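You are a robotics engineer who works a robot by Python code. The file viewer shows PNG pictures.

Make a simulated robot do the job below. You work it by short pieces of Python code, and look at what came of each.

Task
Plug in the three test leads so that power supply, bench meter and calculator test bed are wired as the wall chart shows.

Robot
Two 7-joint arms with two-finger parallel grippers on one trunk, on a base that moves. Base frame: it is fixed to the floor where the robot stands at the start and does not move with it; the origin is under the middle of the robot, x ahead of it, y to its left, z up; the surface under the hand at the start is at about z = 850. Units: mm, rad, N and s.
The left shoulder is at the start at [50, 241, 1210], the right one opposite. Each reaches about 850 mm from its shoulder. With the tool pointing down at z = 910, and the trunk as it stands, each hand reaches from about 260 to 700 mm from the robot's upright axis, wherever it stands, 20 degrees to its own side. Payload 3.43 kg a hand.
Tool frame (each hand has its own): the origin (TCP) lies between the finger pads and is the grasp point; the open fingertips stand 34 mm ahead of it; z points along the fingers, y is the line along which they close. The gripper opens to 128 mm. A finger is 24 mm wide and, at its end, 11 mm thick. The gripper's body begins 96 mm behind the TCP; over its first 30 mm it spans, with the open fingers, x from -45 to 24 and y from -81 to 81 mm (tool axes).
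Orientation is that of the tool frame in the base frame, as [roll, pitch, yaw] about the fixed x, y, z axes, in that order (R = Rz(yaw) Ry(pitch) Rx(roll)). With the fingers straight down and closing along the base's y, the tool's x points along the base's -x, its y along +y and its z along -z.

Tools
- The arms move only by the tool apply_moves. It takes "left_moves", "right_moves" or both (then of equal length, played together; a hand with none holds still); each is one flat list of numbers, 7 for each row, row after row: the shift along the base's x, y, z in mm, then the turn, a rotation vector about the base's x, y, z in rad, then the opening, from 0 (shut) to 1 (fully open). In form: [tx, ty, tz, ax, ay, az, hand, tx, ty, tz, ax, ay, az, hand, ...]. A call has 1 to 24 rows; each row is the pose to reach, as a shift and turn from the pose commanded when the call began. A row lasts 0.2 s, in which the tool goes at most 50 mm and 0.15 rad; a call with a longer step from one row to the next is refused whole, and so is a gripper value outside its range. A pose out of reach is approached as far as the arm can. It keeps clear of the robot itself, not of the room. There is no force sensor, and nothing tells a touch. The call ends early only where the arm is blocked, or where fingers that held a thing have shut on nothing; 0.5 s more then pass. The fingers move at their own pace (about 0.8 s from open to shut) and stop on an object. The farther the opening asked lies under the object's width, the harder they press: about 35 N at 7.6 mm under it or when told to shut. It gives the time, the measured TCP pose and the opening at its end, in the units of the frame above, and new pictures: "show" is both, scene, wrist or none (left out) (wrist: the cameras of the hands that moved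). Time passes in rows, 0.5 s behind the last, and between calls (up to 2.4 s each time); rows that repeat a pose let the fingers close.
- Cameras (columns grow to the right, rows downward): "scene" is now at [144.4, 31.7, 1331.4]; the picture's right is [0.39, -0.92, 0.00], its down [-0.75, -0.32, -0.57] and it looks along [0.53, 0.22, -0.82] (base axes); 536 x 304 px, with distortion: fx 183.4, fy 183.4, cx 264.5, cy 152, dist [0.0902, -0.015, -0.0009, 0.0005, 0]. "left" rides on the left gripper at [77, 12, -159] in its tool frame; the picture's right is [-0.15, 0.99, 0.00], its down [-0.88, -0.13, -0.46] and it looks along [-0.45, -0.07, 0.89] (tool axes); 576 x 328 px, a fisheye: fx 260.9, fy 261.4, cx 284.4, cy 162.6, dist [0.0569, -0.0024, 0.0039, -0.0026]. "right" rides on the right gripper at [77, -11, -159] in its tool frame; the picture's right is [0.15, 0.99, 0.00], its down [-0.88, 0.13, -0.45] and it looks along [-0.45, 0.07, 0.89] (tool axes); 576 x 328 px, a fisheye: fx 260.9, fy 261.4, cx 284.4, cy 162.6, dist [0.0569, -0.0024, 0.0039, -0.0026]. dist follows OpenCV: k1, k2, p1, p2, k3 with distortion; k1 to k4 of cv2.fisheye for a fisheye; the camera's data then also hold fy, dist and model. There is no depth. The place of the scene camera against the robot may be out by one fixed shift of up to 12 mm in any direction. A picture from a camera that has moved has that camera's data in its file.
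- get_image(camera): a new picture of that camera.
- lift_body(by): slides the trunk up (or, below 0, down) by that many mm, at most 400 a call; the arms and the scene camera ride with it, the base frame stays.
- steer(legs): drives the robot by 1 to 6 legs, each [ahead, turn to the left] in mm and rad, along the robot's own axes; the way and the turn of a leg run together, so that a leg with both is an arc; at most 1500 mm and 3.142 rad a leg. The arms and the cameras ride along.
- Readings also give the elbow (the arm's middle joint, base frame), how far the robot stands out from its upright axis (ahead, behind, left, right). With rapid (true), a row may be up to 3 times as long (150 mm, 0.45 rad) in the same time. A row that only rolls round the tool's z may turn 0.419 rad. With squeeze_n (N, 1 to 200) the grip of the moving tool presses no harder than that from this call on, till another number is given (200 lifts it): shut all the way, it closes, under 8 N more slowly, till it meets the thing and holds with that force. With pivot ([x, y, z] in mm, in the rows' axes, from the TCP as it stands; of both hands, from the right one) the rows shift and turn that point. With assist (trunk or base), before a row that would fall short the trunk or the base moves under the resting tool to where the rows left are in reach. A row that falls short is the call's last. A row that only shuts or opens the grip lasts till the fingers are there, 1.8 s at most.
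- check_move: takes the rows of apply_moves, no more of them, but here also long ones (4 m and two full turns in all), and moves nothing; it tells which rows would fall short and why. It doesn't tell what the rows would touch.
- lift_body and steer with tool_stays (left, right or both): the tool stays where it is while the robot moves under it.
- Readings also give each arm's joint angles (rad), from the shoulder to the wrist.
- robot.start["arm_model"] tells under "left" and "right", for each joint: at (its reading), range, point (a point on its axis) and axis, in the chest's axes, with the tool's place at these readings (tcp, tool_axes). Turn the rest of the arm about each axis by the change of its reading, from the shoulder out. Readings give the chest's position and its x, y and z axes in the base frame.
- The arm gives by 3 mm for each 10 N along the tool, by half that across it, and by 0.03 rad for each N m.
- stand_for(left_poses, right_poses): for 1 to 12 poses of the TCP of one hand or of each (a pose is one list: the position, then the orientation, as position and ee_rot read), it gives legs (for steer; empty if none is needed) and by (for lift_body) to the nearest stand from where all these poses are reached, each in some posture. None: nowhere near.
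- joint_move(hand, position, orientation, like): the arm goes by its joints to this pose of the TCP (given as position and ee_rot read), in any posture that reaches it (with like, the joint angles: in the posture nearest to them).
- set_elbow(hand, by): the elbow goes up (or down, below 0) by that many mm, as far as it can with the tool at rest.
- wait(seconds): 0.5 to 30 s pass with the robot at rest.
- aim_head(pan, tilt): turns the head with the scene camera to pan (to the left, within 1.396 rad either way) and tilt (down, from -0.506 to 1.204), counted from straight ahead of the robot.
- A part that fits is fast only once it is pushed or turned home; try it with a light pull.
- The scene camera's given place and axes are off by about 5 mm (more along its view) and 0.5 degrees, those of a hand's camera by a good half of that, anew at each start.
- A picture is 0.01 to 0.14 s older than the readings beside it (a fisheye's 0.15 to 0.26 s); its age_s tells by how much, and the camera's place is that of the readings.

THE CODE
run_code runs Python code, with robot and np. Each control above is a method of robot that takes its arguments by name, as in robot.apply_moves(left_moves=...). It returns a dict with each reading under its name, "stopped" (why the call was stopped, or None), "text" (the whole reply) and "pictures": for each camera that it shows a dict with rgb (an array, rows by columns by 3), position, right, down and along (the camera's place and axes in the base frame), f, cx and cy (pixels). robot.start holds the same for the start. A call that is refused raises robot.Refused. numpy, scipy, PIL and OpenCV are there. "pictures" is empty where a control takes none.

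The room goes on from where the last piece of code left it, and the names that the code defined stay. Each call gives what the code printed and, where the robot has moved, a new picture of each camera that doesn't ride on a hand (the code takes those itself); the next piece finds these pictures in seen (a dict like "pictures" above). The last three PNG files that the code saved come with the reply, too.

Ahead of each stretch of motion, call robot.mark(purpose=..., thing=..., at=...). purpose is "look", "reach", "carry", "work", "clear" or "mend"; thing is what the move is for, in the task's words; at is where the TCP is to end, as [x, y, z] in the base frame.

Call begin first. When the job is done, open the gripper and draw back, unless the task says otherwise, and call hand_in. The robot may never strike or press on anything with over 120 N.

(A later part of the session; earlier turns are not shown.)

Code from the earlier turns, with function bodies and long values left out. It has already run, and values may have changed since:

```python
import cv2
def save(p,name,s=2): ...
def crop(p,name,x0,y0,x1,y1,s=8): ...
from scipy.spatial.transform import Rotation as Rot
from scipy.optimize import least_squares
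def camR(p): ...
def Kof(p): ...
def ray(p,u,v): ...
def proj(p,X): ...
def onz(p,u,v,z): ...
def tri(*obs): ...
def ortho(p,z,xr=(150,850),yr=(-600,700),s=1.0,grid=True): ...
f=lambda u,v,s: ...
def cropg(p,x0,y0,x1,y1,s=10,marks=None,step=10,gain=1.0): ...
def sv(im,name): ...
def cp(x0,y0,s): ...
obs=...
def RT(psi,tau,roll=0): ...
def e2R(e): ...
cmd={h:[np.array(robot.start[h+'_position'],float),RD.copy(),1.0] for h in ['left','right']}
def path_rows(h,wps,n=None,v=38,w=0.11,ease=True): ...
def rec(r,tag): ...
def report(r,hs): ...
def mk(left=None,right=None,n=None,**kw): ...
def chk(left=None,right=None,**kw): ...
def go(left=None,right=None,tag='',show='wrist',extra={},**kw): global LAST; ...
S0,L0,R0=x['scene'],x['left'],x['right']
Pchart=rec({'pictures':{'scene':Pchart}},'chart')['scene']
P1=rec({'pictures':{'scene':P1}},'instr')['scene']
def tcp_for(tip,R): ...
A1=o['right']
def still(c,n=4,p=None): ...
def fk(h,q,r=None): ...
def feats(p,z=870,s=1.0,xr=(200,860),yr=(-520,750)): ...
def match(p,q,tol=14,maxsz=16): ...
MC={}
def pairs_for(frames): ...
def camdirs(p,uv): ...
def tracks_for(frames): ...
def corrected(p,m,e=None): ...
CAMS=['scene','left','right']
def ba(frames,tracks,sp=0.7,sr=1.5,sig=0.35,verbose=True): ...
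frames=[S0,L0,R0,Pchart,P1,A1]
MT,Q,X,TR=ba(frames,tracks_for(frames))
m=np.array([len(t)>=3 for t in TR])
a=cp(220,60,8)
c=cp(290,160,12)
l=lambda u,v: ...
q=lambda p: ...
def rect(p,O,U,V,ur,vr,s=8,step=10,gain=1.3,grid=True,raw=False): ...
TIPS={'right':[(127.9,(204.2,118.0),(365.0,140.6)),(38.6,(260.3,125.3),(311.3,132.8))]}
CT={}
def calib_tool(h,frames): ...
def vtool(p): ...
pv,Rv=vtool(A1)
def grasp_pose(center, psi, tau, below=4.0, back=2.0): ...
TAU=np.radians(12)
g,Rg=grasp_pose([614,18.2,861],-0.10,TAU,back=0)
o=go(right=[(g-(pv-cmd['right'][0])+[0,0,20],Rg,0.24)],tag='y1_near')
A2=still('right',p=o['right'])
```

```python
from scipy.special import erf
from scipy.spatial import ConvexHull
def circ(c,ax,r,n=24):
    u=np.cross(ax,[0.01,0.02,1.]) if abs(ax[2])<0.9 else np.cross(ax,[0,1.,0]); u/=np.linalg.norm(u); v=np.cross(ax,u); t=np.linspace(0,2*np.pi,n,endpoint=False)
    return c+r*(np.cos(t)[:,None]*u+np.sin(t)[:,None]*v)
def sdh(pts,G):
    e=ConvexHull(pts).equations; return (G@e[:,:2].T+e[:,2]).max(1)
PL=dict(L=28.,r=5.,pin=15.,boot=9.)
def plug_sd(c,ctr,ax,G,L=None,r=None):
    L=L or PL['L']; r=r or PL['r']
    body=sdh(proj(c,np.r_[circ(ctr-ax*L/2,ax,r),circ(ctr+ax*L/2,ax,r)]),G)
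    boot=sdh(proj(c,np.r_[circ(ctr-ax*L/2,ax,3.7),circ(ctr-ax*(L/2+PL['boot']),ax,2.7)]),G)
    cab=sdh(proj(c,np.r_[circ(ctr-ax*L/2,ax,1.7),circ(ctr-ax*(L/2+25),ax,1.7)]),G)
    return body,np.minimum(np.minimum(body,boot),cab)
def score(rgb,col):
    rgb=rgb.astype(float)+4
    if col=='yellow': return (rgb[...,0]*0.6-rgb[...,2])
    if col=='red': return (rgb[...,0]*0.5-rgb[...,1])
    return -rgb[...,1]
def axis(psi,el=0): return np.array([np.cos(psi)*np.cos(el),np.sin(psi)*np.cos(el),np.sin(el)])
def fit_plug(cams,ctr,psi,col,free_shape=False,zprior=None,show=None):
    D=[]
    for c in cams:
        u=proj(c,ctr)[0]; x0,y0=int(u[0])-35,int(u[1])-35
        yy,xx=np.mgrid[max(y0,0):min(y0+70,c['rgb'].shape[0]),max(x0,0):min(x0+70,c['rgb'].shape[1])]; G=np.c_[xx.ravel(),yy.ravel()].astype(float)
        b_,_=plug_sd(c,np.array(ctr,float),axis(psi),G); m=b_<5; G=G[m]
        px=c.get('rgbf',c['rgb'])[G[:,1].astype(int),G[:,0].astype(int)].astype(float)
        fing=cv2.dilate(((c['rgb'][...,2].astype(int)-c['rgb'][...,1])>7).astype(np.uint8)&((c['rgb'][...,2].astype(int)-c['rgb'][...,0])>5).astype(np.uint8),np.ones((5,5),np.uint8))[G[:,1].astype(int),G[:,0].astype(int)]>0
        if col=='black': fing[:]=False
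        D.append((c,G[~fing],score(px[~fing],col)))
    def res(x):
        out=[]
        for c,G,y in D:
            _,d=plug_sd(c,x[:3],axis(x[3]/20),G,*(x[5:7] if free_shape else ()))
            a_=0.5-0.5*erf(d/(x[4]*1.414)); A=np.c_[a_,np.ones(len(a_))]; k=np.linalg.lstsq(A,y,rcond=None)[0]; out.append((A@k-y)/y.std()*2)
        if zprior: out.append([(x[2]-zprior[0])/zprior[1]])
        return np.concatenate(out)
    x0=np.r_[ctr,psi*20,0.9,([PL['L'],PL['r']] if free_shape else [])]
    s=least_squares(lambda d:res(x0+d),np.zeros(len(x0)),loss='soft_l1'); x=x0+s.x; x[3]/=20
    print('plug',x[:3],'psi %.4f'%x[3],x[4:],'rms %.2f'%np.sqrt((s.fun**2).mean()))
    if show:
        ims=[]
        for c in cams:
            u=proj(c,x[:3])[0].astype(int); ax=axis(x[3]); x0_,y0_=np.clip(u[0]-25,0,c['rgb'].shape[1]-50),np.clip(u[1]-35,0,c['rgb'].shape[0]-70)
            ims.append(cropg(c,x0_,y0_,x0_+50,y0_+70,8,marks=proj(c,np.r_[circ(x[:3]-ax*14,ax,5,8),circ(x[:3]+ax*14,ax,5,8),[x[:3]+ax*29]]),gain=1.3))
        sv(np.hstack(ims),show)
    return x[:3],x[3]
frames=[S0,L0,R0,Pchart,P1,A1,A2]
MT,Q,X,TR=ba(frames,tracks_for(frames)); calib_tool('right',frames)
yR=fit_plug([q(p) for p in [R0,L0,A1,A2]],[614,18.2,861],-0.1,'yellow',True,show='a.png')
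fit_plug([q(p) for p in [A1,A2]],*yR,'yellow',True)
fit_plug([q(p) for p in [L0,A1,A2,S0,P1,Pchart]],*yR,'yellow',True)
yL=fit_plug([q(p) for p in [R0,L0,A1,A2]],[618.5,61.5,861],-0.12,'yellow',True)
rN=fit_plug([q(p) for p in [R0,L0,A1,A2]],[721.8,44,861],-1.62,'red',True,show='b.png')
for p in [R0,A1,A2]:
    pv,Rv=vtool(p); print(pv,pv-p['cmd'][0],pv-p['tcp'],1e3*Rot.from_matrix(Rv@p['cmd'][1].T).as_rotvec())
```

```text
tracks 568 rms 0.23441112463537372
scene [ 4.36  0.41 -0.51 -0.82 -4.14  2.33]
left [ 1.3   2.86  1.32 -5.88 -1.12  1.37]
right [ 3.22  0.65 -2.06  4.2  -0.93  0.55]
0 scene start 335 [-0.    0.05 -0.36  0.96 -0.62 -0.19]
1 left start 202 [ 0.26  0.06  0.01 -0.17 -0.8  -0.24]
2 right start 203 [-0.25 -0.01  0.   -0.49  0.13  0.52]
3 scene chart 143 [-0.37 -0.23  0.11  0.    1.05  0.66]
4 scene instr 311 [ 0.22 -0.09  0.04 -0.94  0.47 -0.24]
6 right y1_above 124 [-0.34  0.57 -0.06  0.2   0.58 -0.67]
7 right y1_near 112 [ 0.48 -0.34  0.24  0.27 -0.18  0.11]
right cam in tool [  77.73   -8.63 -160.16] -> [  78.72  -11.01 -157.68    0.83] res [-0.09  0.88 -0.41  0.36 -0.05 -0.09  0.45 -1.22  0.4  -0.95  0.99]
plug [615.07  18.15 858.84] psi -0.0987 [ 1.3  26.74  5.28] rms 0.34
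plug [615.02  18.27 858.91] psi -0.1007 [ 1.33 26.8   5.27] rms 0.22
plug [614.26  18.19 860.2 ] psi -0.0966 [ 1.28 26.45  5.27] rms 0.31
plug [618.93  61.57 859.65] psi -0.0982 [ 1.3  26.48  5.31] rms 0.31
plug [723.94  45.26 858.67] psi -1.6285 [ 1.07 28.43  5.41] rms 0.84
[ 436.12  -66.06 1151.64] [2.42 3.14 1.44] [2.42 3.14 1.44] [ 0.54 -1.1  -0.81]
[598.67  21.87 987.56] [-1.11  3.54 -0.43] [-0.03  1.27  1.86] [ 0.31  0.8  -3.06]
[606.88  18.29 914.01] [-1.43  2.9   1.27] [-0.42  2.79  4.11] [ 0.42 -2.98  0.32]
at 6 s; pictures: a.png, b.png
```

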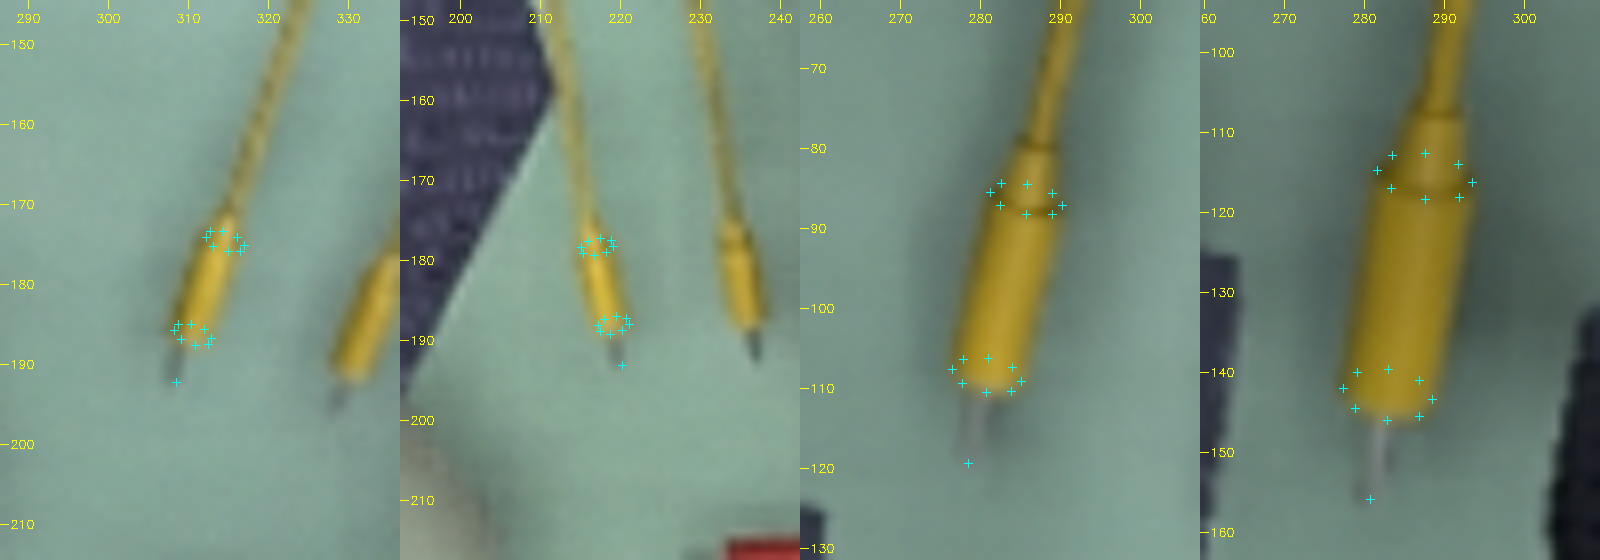

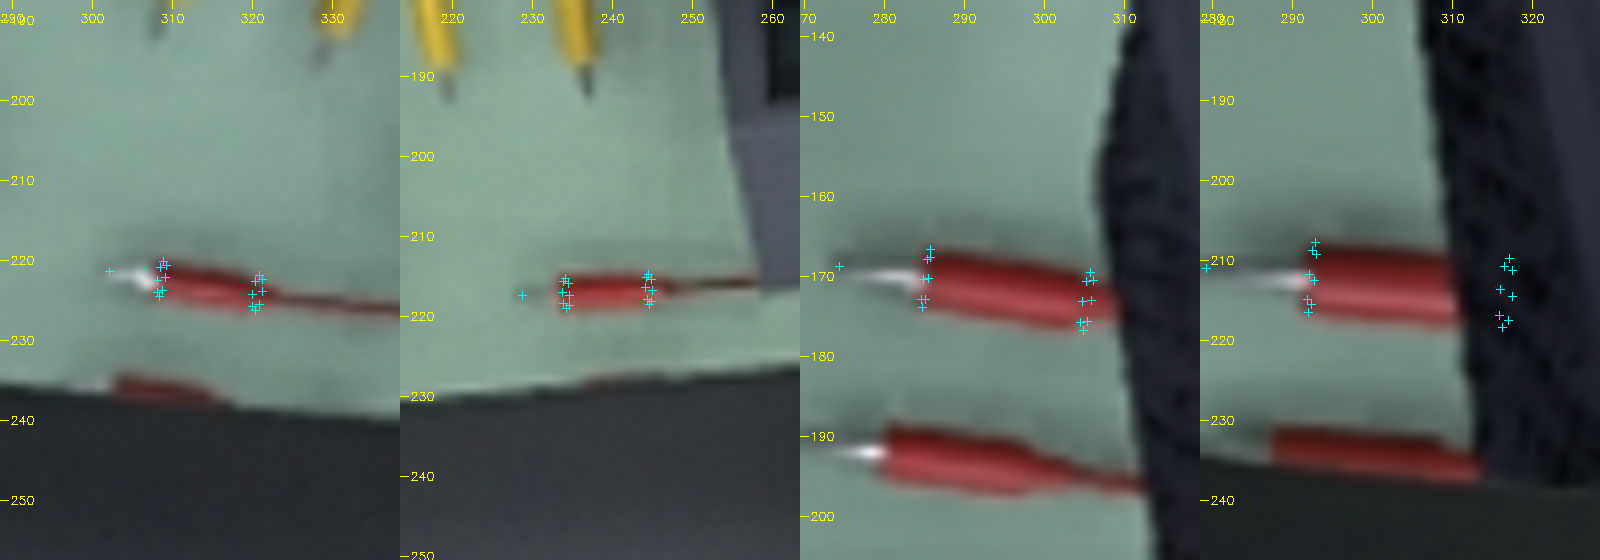

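```python
PL.update(L=26.3,r=5.25,pin=16)
pv,Rv=vtool(A2)
g,Rg=grasp_pose([614.9,18.2,859.2],-0.099,TAU,below=4.3,back=1.0)
gc=g-(pv-A2['cmd'][0])
o=go(right=[(gc,Rg,0.2)],n=3,tag='y1_at'); A3=still('right',p=o['right'])
o=go(right=[(gc,Rg,0.0)],n=1,tag='y1_shut'); A4=still('right',p=o['right'])
sv(np.hstack([cropg(A3,255,100,315,195,10,gain=1.5),cropg(A4,255,100,315,195,10,gain=1.5)]),'a.png')
print(A3['position']-A2['position'],A3['cmd'][0]-A2['cmd'][0],A4['position']-A3['position'])
```

```text
right cmd [608.3   16.1  889.38] read-cmd [-0.3   0.9  -0.38] rot err mrad [-0.73 -1.5   1.28] w 25.6 q [1.463, -0.094, -1.735, 0.777, -1.719, 1.272, -2.124] elbow [355.1, -190.0, 1175.7]
stopped None base [-1.0, -0.1, 0.001] chest [0.5, -0.2, 1210.2]
right cmd [608.3   16.1  889.38] read-cmd [-0.3   0.8  -0.48] rot err mrad [-0.73 -1.5   1.28] w 9.7 q [1.463, -0.093, -1.735, 0.777, -1.719, 1.272, -2.124] elbow [355.1, -190.0, 1175.7]
stopped None base [-1.0, -0.1, 0.001] chest [0.5, -0.2, 1210.2]
[  1.6   1.2 -23.5] [ -0.01   0.71 -23.36] [ 0.  -0.1 -0.1]
at 8 s; pictures: scene, a.png
```

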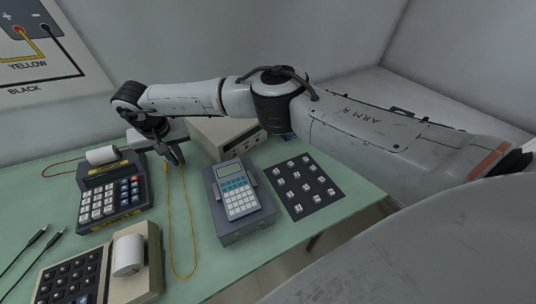

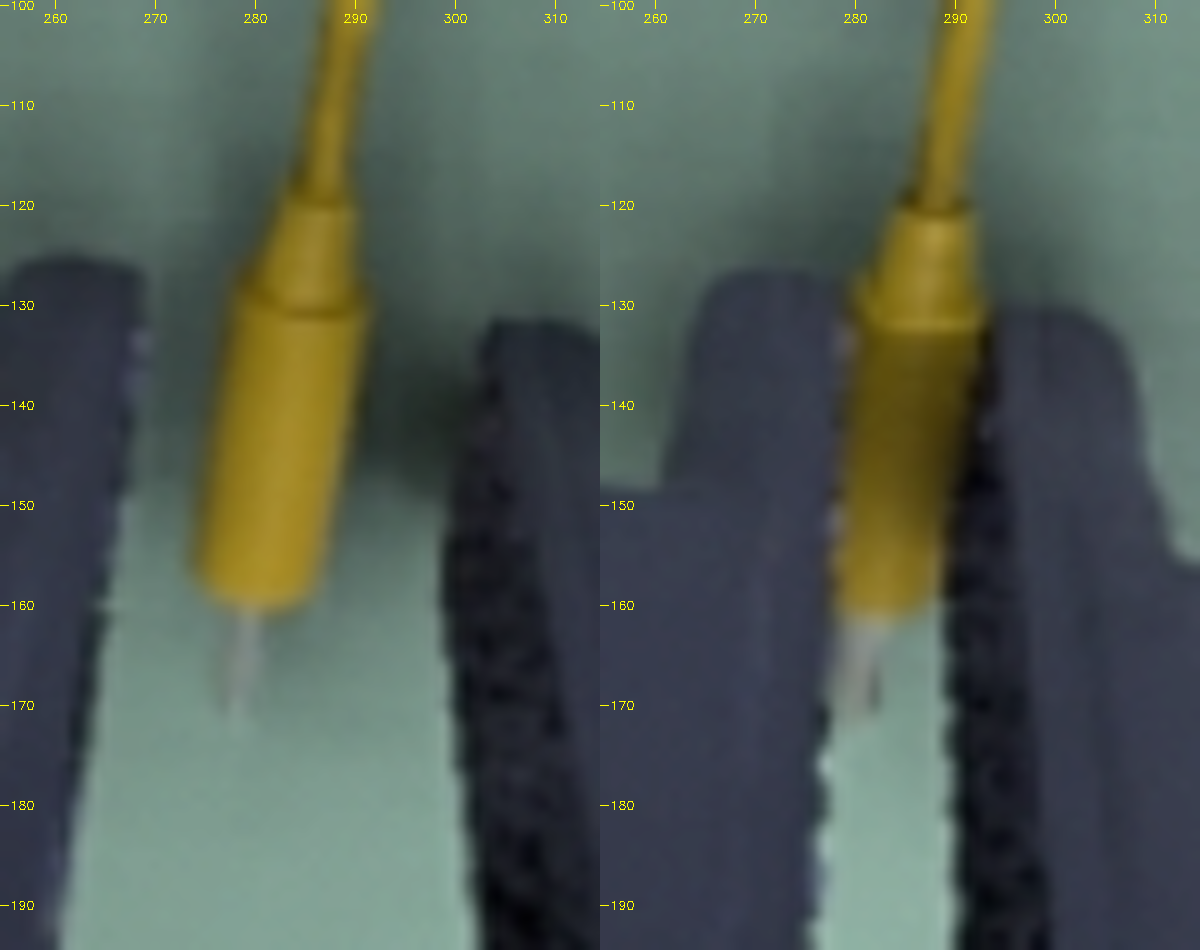

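```python
Rc=RT(0.235,TAU)
robot.mark(purpose='carry',thing='yellow test lead, first plug to meter COM',at=[508,-249,917])
R1=RT(-0.08,TAU);R2=RT(0.15,TAU)
o=go(right=[(gc+[-8,0,45],Rg,0),(tcp_for([530,0,985],R1),R1,0),(tcp_for([465,-130,1000],R2),R2,0)],tag='y1_carry',show='both')
A5=still('right',p=o['right']); save(A5,'a.png',2.5); save(o['scene'],'s.png',2.5)
sv(np.hstack([cropg(A4,255,100,315,195,8,gain=1.5),cropg(A5,255,100,315,195,8,gain=1.5)]),'b.png')
```

```text
right cmd [ 458.01 -131.06 1033.26] read-cmd [ 0.39 -0.24  0.44] rot err mrad [3.11 2.94 1.34] w 9.8 q [1.765, 0.675, -1.62, 1.939, -1.588, 1.489, -2.025] elbow [300.1, -420.1, 1256.4]
stopped None base [-1.0, -0.1, 0.001] chest [-0.2, -0.2, 1209.1]
at 10 s; pictures: scene, a.png, s.png, b.png
```

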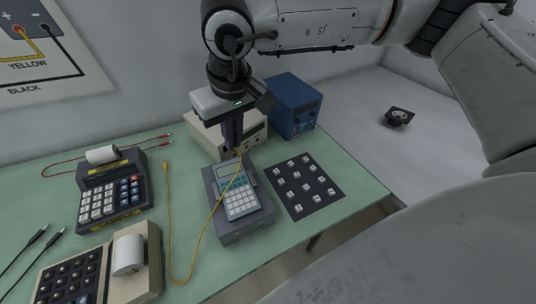

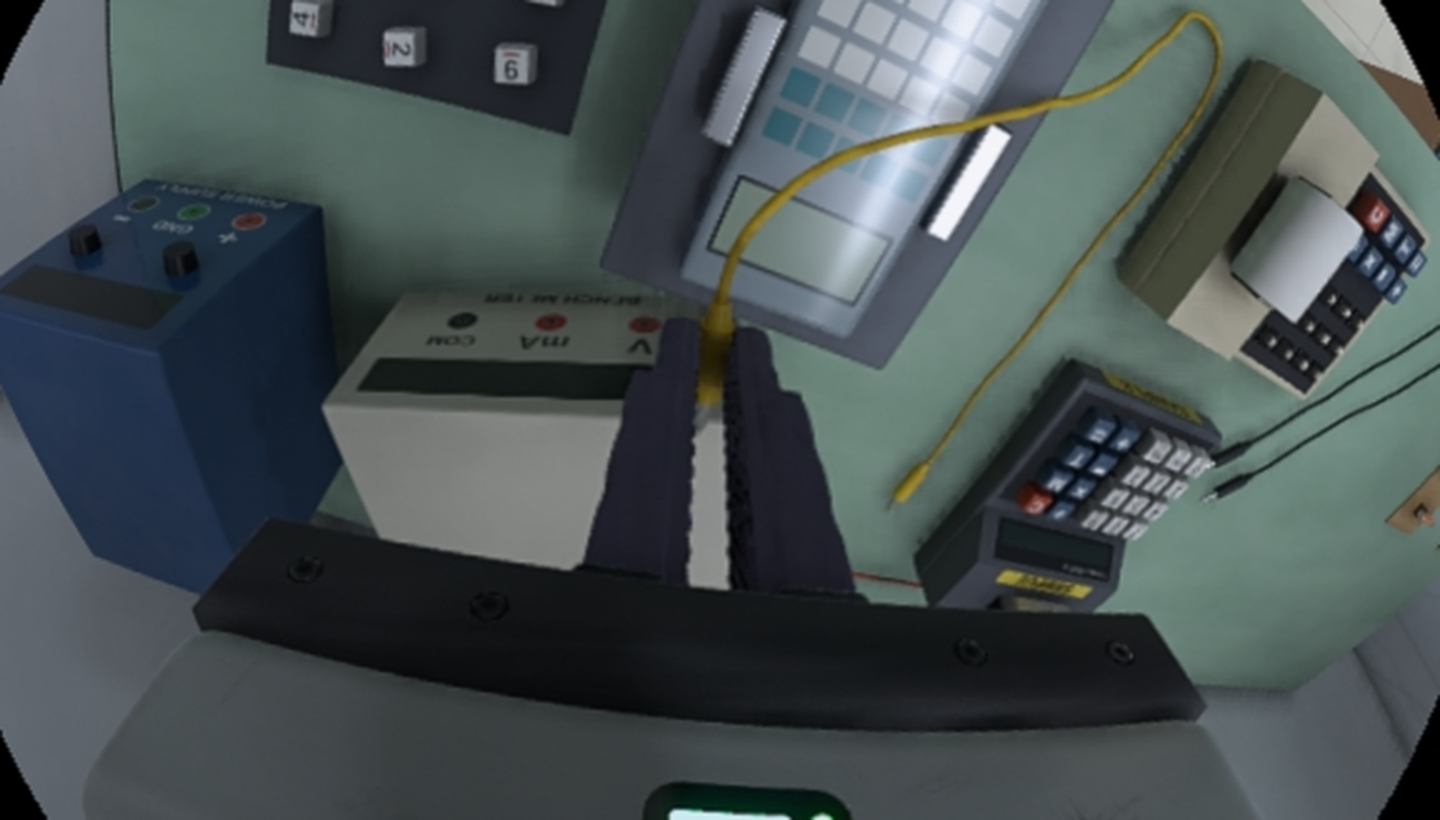

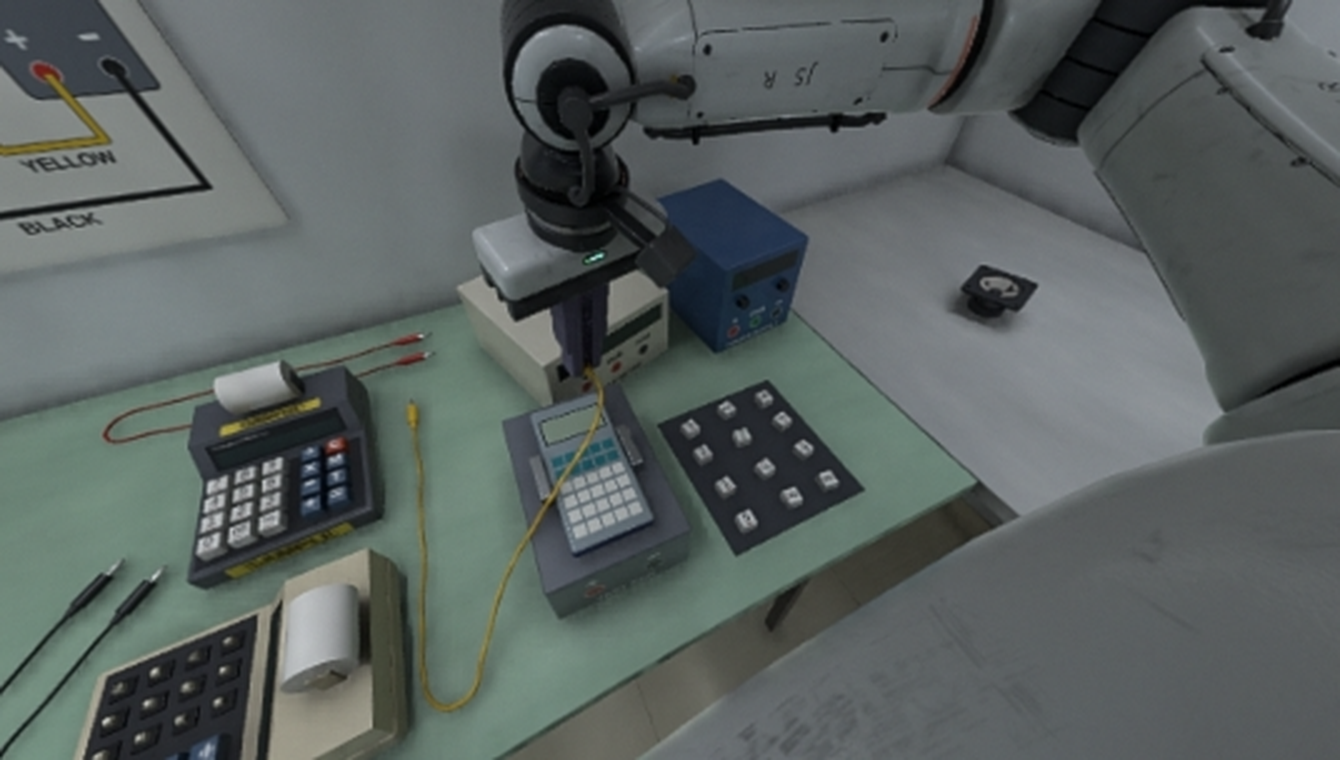

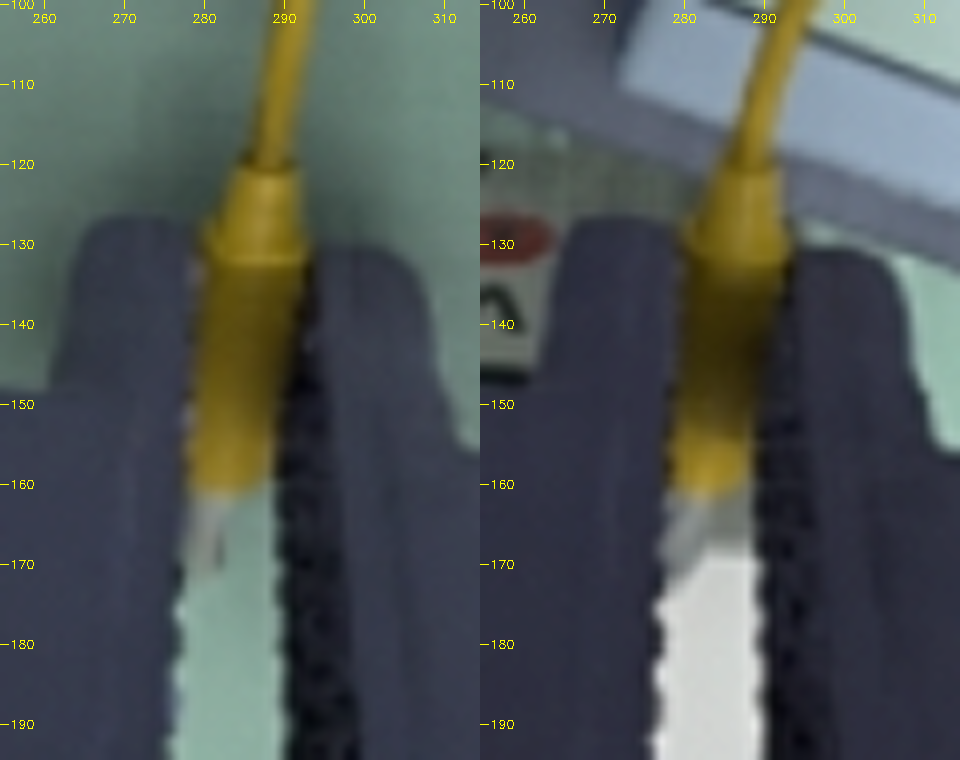

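```python
S5=o['scene']
frames=[S0,L0,R0,Pchart,P1,A1,A2,A3,A5]
MT,Q,X,TR=ba(frames,tracks_for(frames)); calib_tool('right',frames)
def fingermask(p,grow=2):
    # rough geometric mask of fingers, plug and palm in a hand picture
    m=np.zeros(p['rgb'].shape[:2],np.uint8)
    if p['cam']=='scene' or p['cam'] not in CT: return m>0
    t,Rct=CT[p['cam']]; c=dict(p); c['position']=t; c['right'],c['down'],c['along']=Rct.T; w=p['w']/2
    def box(xs,ys,zs):
        pts=proj(c,[[x,y,z] for x in xs for y in ys for z in np.linspace(zs[0],zs[1],8)]); cv2.fillConvexPoly(m,cv2.convexHull(np.round(pts).astype(np.int32)),1)
    for s in (-1,1):
        box((-12,12),(s*w,s*(w+12.5)),(-90,34)); box((-12,12),(s*w,s*(w+19)),(-90,-3))
    if w<8: box((-30,26),(-6,6),(24,36))
    m[212:]=1
    return cv2.dilate(m,np.ones((2*grow+1,2*grow+1),np.uint8))>0
def fit_ring(c,ctr,psi,r=7.,margin=2.0,freer=True,mask=None):
    n=axis(psi); U=np.array([np.sin(psi),-np.cos(psi),0]); V=np.array([0,0,1.]); ctr=np.array(ctr,float); fm=fingermask(c,1) if mask is None else mask
    for it in range(3):
        u=proj(c,ctr)[0]; H,W=c['rgb'].shape[:2]
        yy,xx=np.mgrid[max(int(u[1])-22,0):min(int(u[1])+22,H),max(int(u[0])-22,0):min(int(u[0])+22,W)]; G=np.c_[xx.ravel(),yy.ravel()]
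        G=G[(sdh(proj(c,circ(ctr,n,r,40)),G)<margin+(1 if it==0 else 0))&~fm[G[:,1],G[:,0]]]
        y=c.get('rgbf',c['rgb'])[G[:,1],G[:,0]].astype(float); Y=y@[.299,.587,.114]; y=np.c_[Y,0.4*(y[:,0]-Y),0.4*(y[:,2]-Y)]
        def res(x):
            cc=ctr+x[0]*U+x[1]*V; d=sdh(proj(c,circ(cc,n,r+x[2],40)),G); d2=sdh(proj(c,circ(cc,n,2.6,24)),G); out=[]
            for k,s_ in ((0,0.7+x[3]),(1,1.3),(2,1.3)):
                A=np.c_[0.5-0.5*erf(d/s_/1.414),0.5-0.5*erf(d2/s_/1.414),np.ones(len(d))]; out.append(A@np.linalg.lstsq(A,y[:,k],rcond=None)[0]-y[:,k])
            return np.r_[np.concatenate(out),x[2]*(3 if freer else 300),x[3]*20]
        s=least_squares(res,np.zeros(4),loss='soft_l1',f_scale=5); ctr=ctr+s.x[0]*U+s.x[1]*V
    return proj(c,ctr)[0],ctr,r+s.x[2],np.sqrt((s.fun**2).mean())
a=cp(340,80,8);b=cp(175,65,9)
SOCK={}
for k,uv in {'mA':(551,322),'COM':(462,321),'V':(645,325),'p+':(247,221),'pG':(192,212),'p-':(143,205)}.items():
    SOCK[k],e=tri((q(A5),*f(*uv,2.5)),*[(q(x_) if 'id' in x_ else q([S0,P1,R0][i]),u,v) for i,(x_,u,v) in enumerate(obs[k])]); print(k,SOCK[k],e)
PSI={'m':np.arctan2(SOCK['COM'][0]-SOCK['V'][0],SOCK['V'][1]-SOCK['COM'][1]),'p':np.arctan2(SOCK['p-'][0]-SOCK['p+'][0],SOCK['p+'][1]-SOCK['p-'][1])}; print(PSI)
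def panel(c,O,psi,ur=(-110,110),vr=(-40,85),s=6,**k): return rect(c,O,[np.sin(psi),-np.cos(psi),0],[0,0,1],ur,vr,s=s,**k)
sv(np.vstack([panel(q(A5),SOCK['mA'],PSI['m'],s=5),panel(q(S0),SOCK['mA'],PSI['m'],s=5)]),'a.png')
sv(np.hstack([panel(q(A5),SOCK['pG'],PSI['p'],(-75,75),(-40,125),s=5),panel(q(S0),SOCK['pG'],PSI['p'],(-75,75),(-40,125),s=5)]),'b.png')
```

```text
tracks 629 rms 0.25378372573827285
scene [ 4.35  0.57 -0.78 -0.84 -2.86  2.43]
left [ 1.6   2.87  1.46 -6.2  -1.83  1.61]
right [ 2.17  1.   -1.31  4.56 -0.3   0.72]
0 scene start 343 [-0.1   0.15 -0.5   1.09 -0.31 -0.28]
1 left start 200 [ 0.27  0.09  0.   -0.24 -0.83 -0.32]
2 right start 216 [-0.38  0.14  0.44 -1.08  0.96  0.07]
3 scene chart 135 [-0.37 -0.24  0.13 -0.17  1.03  0.76]
4 scene instr 307 [ 0.18 -0.22  0.18 -1.22  0.34 -0.41]
6 right y1_above 139 [-0.39  0.47  0.17 -0.66  1.3  -0.23]
7 right y1_near 101 [ 0.37 -0.65 -0.08  0.74  0.15  0.36]
8 right y1_at 90 [-0.    0.21  0.6  -0.28 -0.77 -0.11]
11 right y1_carry 153 [ 0.43  0.05 -0.92  1.3  -0.79 -0.08]
right cam in tool [  77.26   -9.22 -159.51] -> [  78.63  -11.18 -157.56    0.8 ] res [-0.2   1.12 -0.34  0.12  0.03 -0.01  0.45 -1.31  0.55 -0.78  0.78]
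mA [ 545.69 -193.11  887.42] [0.1, 0.1, 0.1]
COM [ 560.4  -241.6   885.51] [0.2, 0.3, 0.5]
V [ 532.51 -145.37  887.65] [0.4, 0.4, 0.2, 0.3]
p+ [ 528.31 -372.1   887.64] [0.8, 0.1, 0.6, 0.1]
pG [ 530.44 -412.37  887.24] [0.5, 0.3, 0.1, 0.1]
p- [ 532.82 -452.33  886.35] [0.5, 0.2, 0.5, 0.2]
{'m': np.float64(0.2821232027159146), 'p': np.float64(0.056220901816761426)}
at 10 s; pictures: a.png, b.png
```

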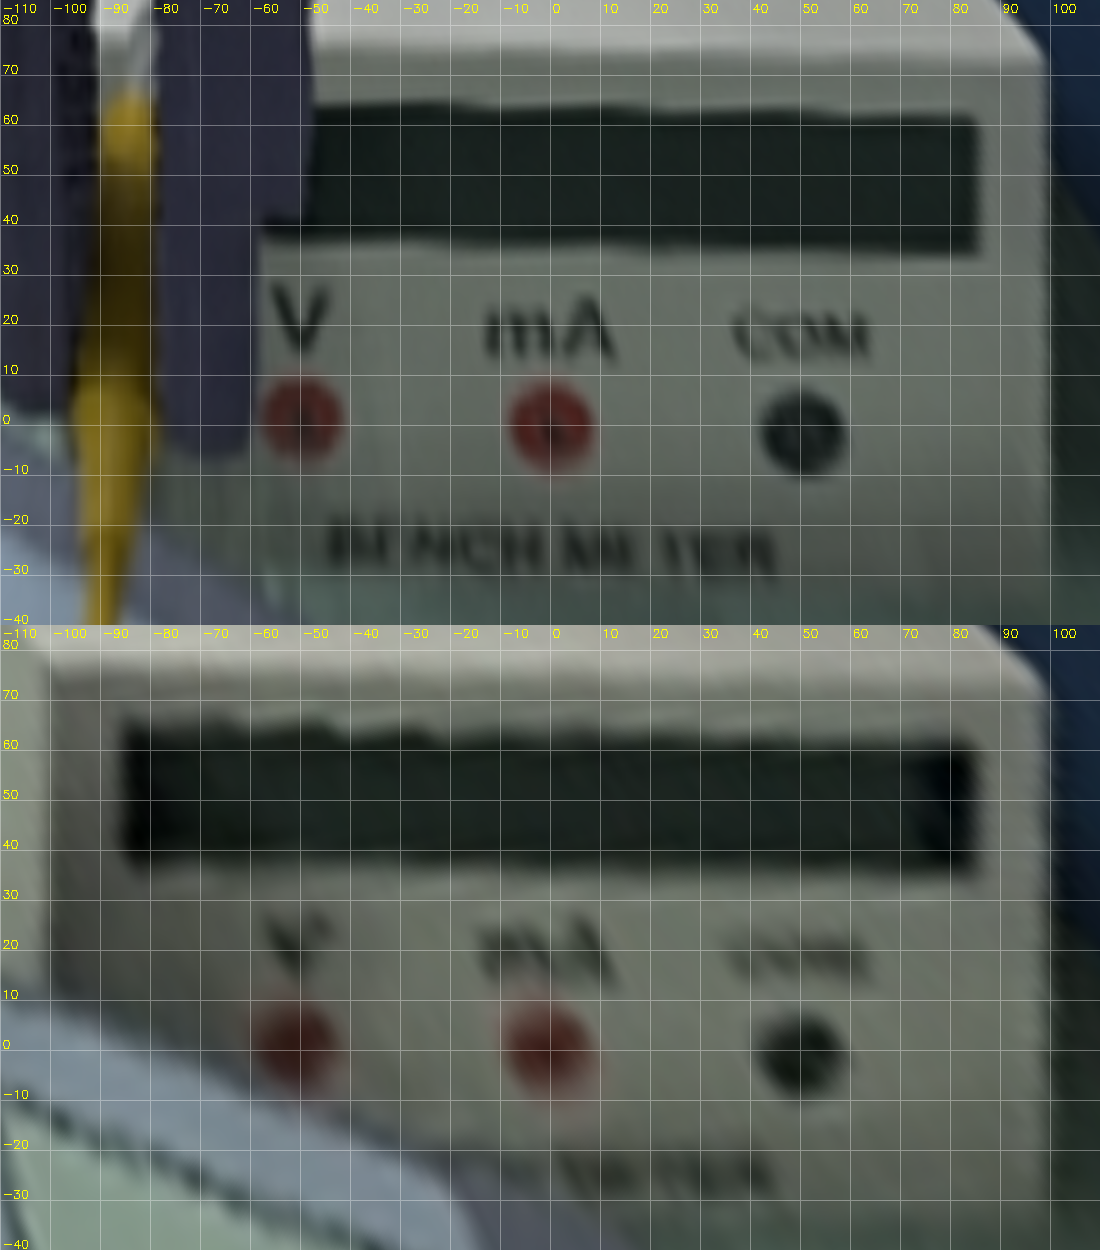

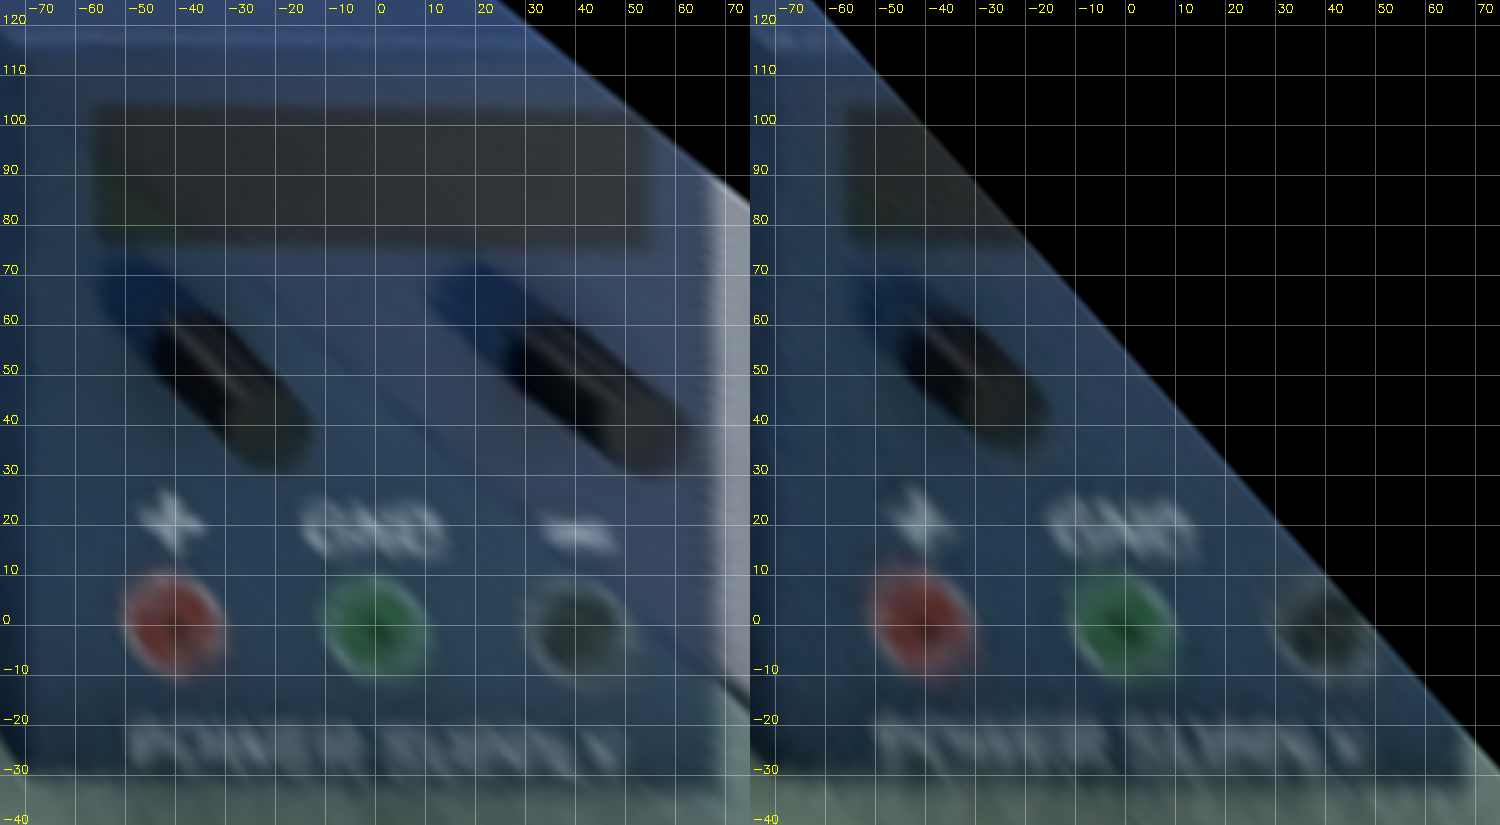

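```python
yR=fit_plug([q(p) for p in [R0,L0,A1,A2,A3]],*yR,'yellow',True)
yL=fit_plug([q(p) for p in [R0,L0,A1,A2,A5]],*yL,'yellow',True)
for p in [R0,A1,A2,A3,A5]:
    pv,Rv=vtool(p); print(pv,pv-p['cmd'][0],pv-p['tcp'],1e3*Rot.from_matrix(Rv@p['cmd'][1].T).as_rotvec())
pv,Rv=vtool(A3)
ct=(yR[0]-pv)@Rv; at=axis(yR[1])@Rv; print('plug in tool',ct,at)
PIN={'right':np.array([ct[0]-0.7,0,ct[2]])+29*np.array([at[0],0,at[2]])}; print(PIN)
for k,uv in {'mA':(551,322),'COM':(462,321),'V':(645,325)}.items():
    u,c_,r_,e=fit_ring(q(A5),SOCK[k],0.296,8.5); print(k,u,r_,e,onz(q(A5),*u,887))
PSI['m']=0.296
Rc=RT(PSI['m'],TAU); nm=axis(PSI['m'])
pv,Rv=vtool(A5); off=pv-A5['cmd'][0]
pre=np.array([559.8,-241.2,887])-14*nm-Rc@PIN['right']-off; print(pre)
o=go(right=[(pre-12*nm+[0,12,70],Rc,0),(pre,Rc,0)],tag='y1_pre',show='both')
A6=still('right',p=o['right']); save(A6,'a.png',2.5); save(o['scene'],'s.png',2.5)
sv(cropg(A6,230,100,400,215,8,gain=1.5),'b.png')
```

```text
plug [616.08  17.24 857.07] psi -0.0988 [ 1.32 26.79  5.26] rms 0.34
plug [620.03  60.76 858.04] psi -0.0973 [ 1.3  26.54  5.34] rms 0.27
[ 436.54  -66.83 1151.59] [2.84 2.37 1.39] [2.84 2.37 1.39] [-0.52 -0.06 -0.5 ]
[599.25  20.88 987.46] [-0.53  2.55 -0.53] [0.55 0.28 1.76] [-1.18  1.76 -2.  ]
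[607.39  17.21 913.39] [-0.93  1.82  0.66] [0.09 1.71 3.49] [ 0.3  -2.37  1.19]
[608.62  19.21 890.59] [0.32 3.11 1.21] [0.62 2.21 1.59] [ 0.38 -2.45 -0.4 ]
[ 459.19 -128.03 1035.87] [1.18 3.02 2.61] [0.79 3.27 2.17] [4.93 1.51 0.94]
plug in tool [-0.4  -1.24 34.36] [-0.98  0.    0.21]
{'right': array([-29.45,   0.  ,  40.46])}
mA [219.99 128.29] 8.183415494997158 1.7699896360165026 [ 545.64 -193.35  887.  ]
COM [184.6  127.67] 8.292135389017357 2.1177187310837735 [ 558.54 -241.3   887.  ]
V [257.8  129.28] 8.250903163697474 2.0661933795905885 [ 532.56 -145.04  887.  ]
[ 509.64 -259.16  917.84]
right cmd [ 509.64 -259.16  917.84] read-cmd [ 0.46 -0.94 -0.24] rot err mrad [-2.85  0.63  1.06] w 9.8 q [1.548, 0.935, -1.731, 1.761, -1.731, 1.22, -2.58] elbow [251.4, -480.8, 1199.5]
stopped None base [-1.0, -0.1, 0.001] chest [0.4, -0.2, 1209.6]
at 12 s; pictures: scene, a.png, s.png, b.png
```

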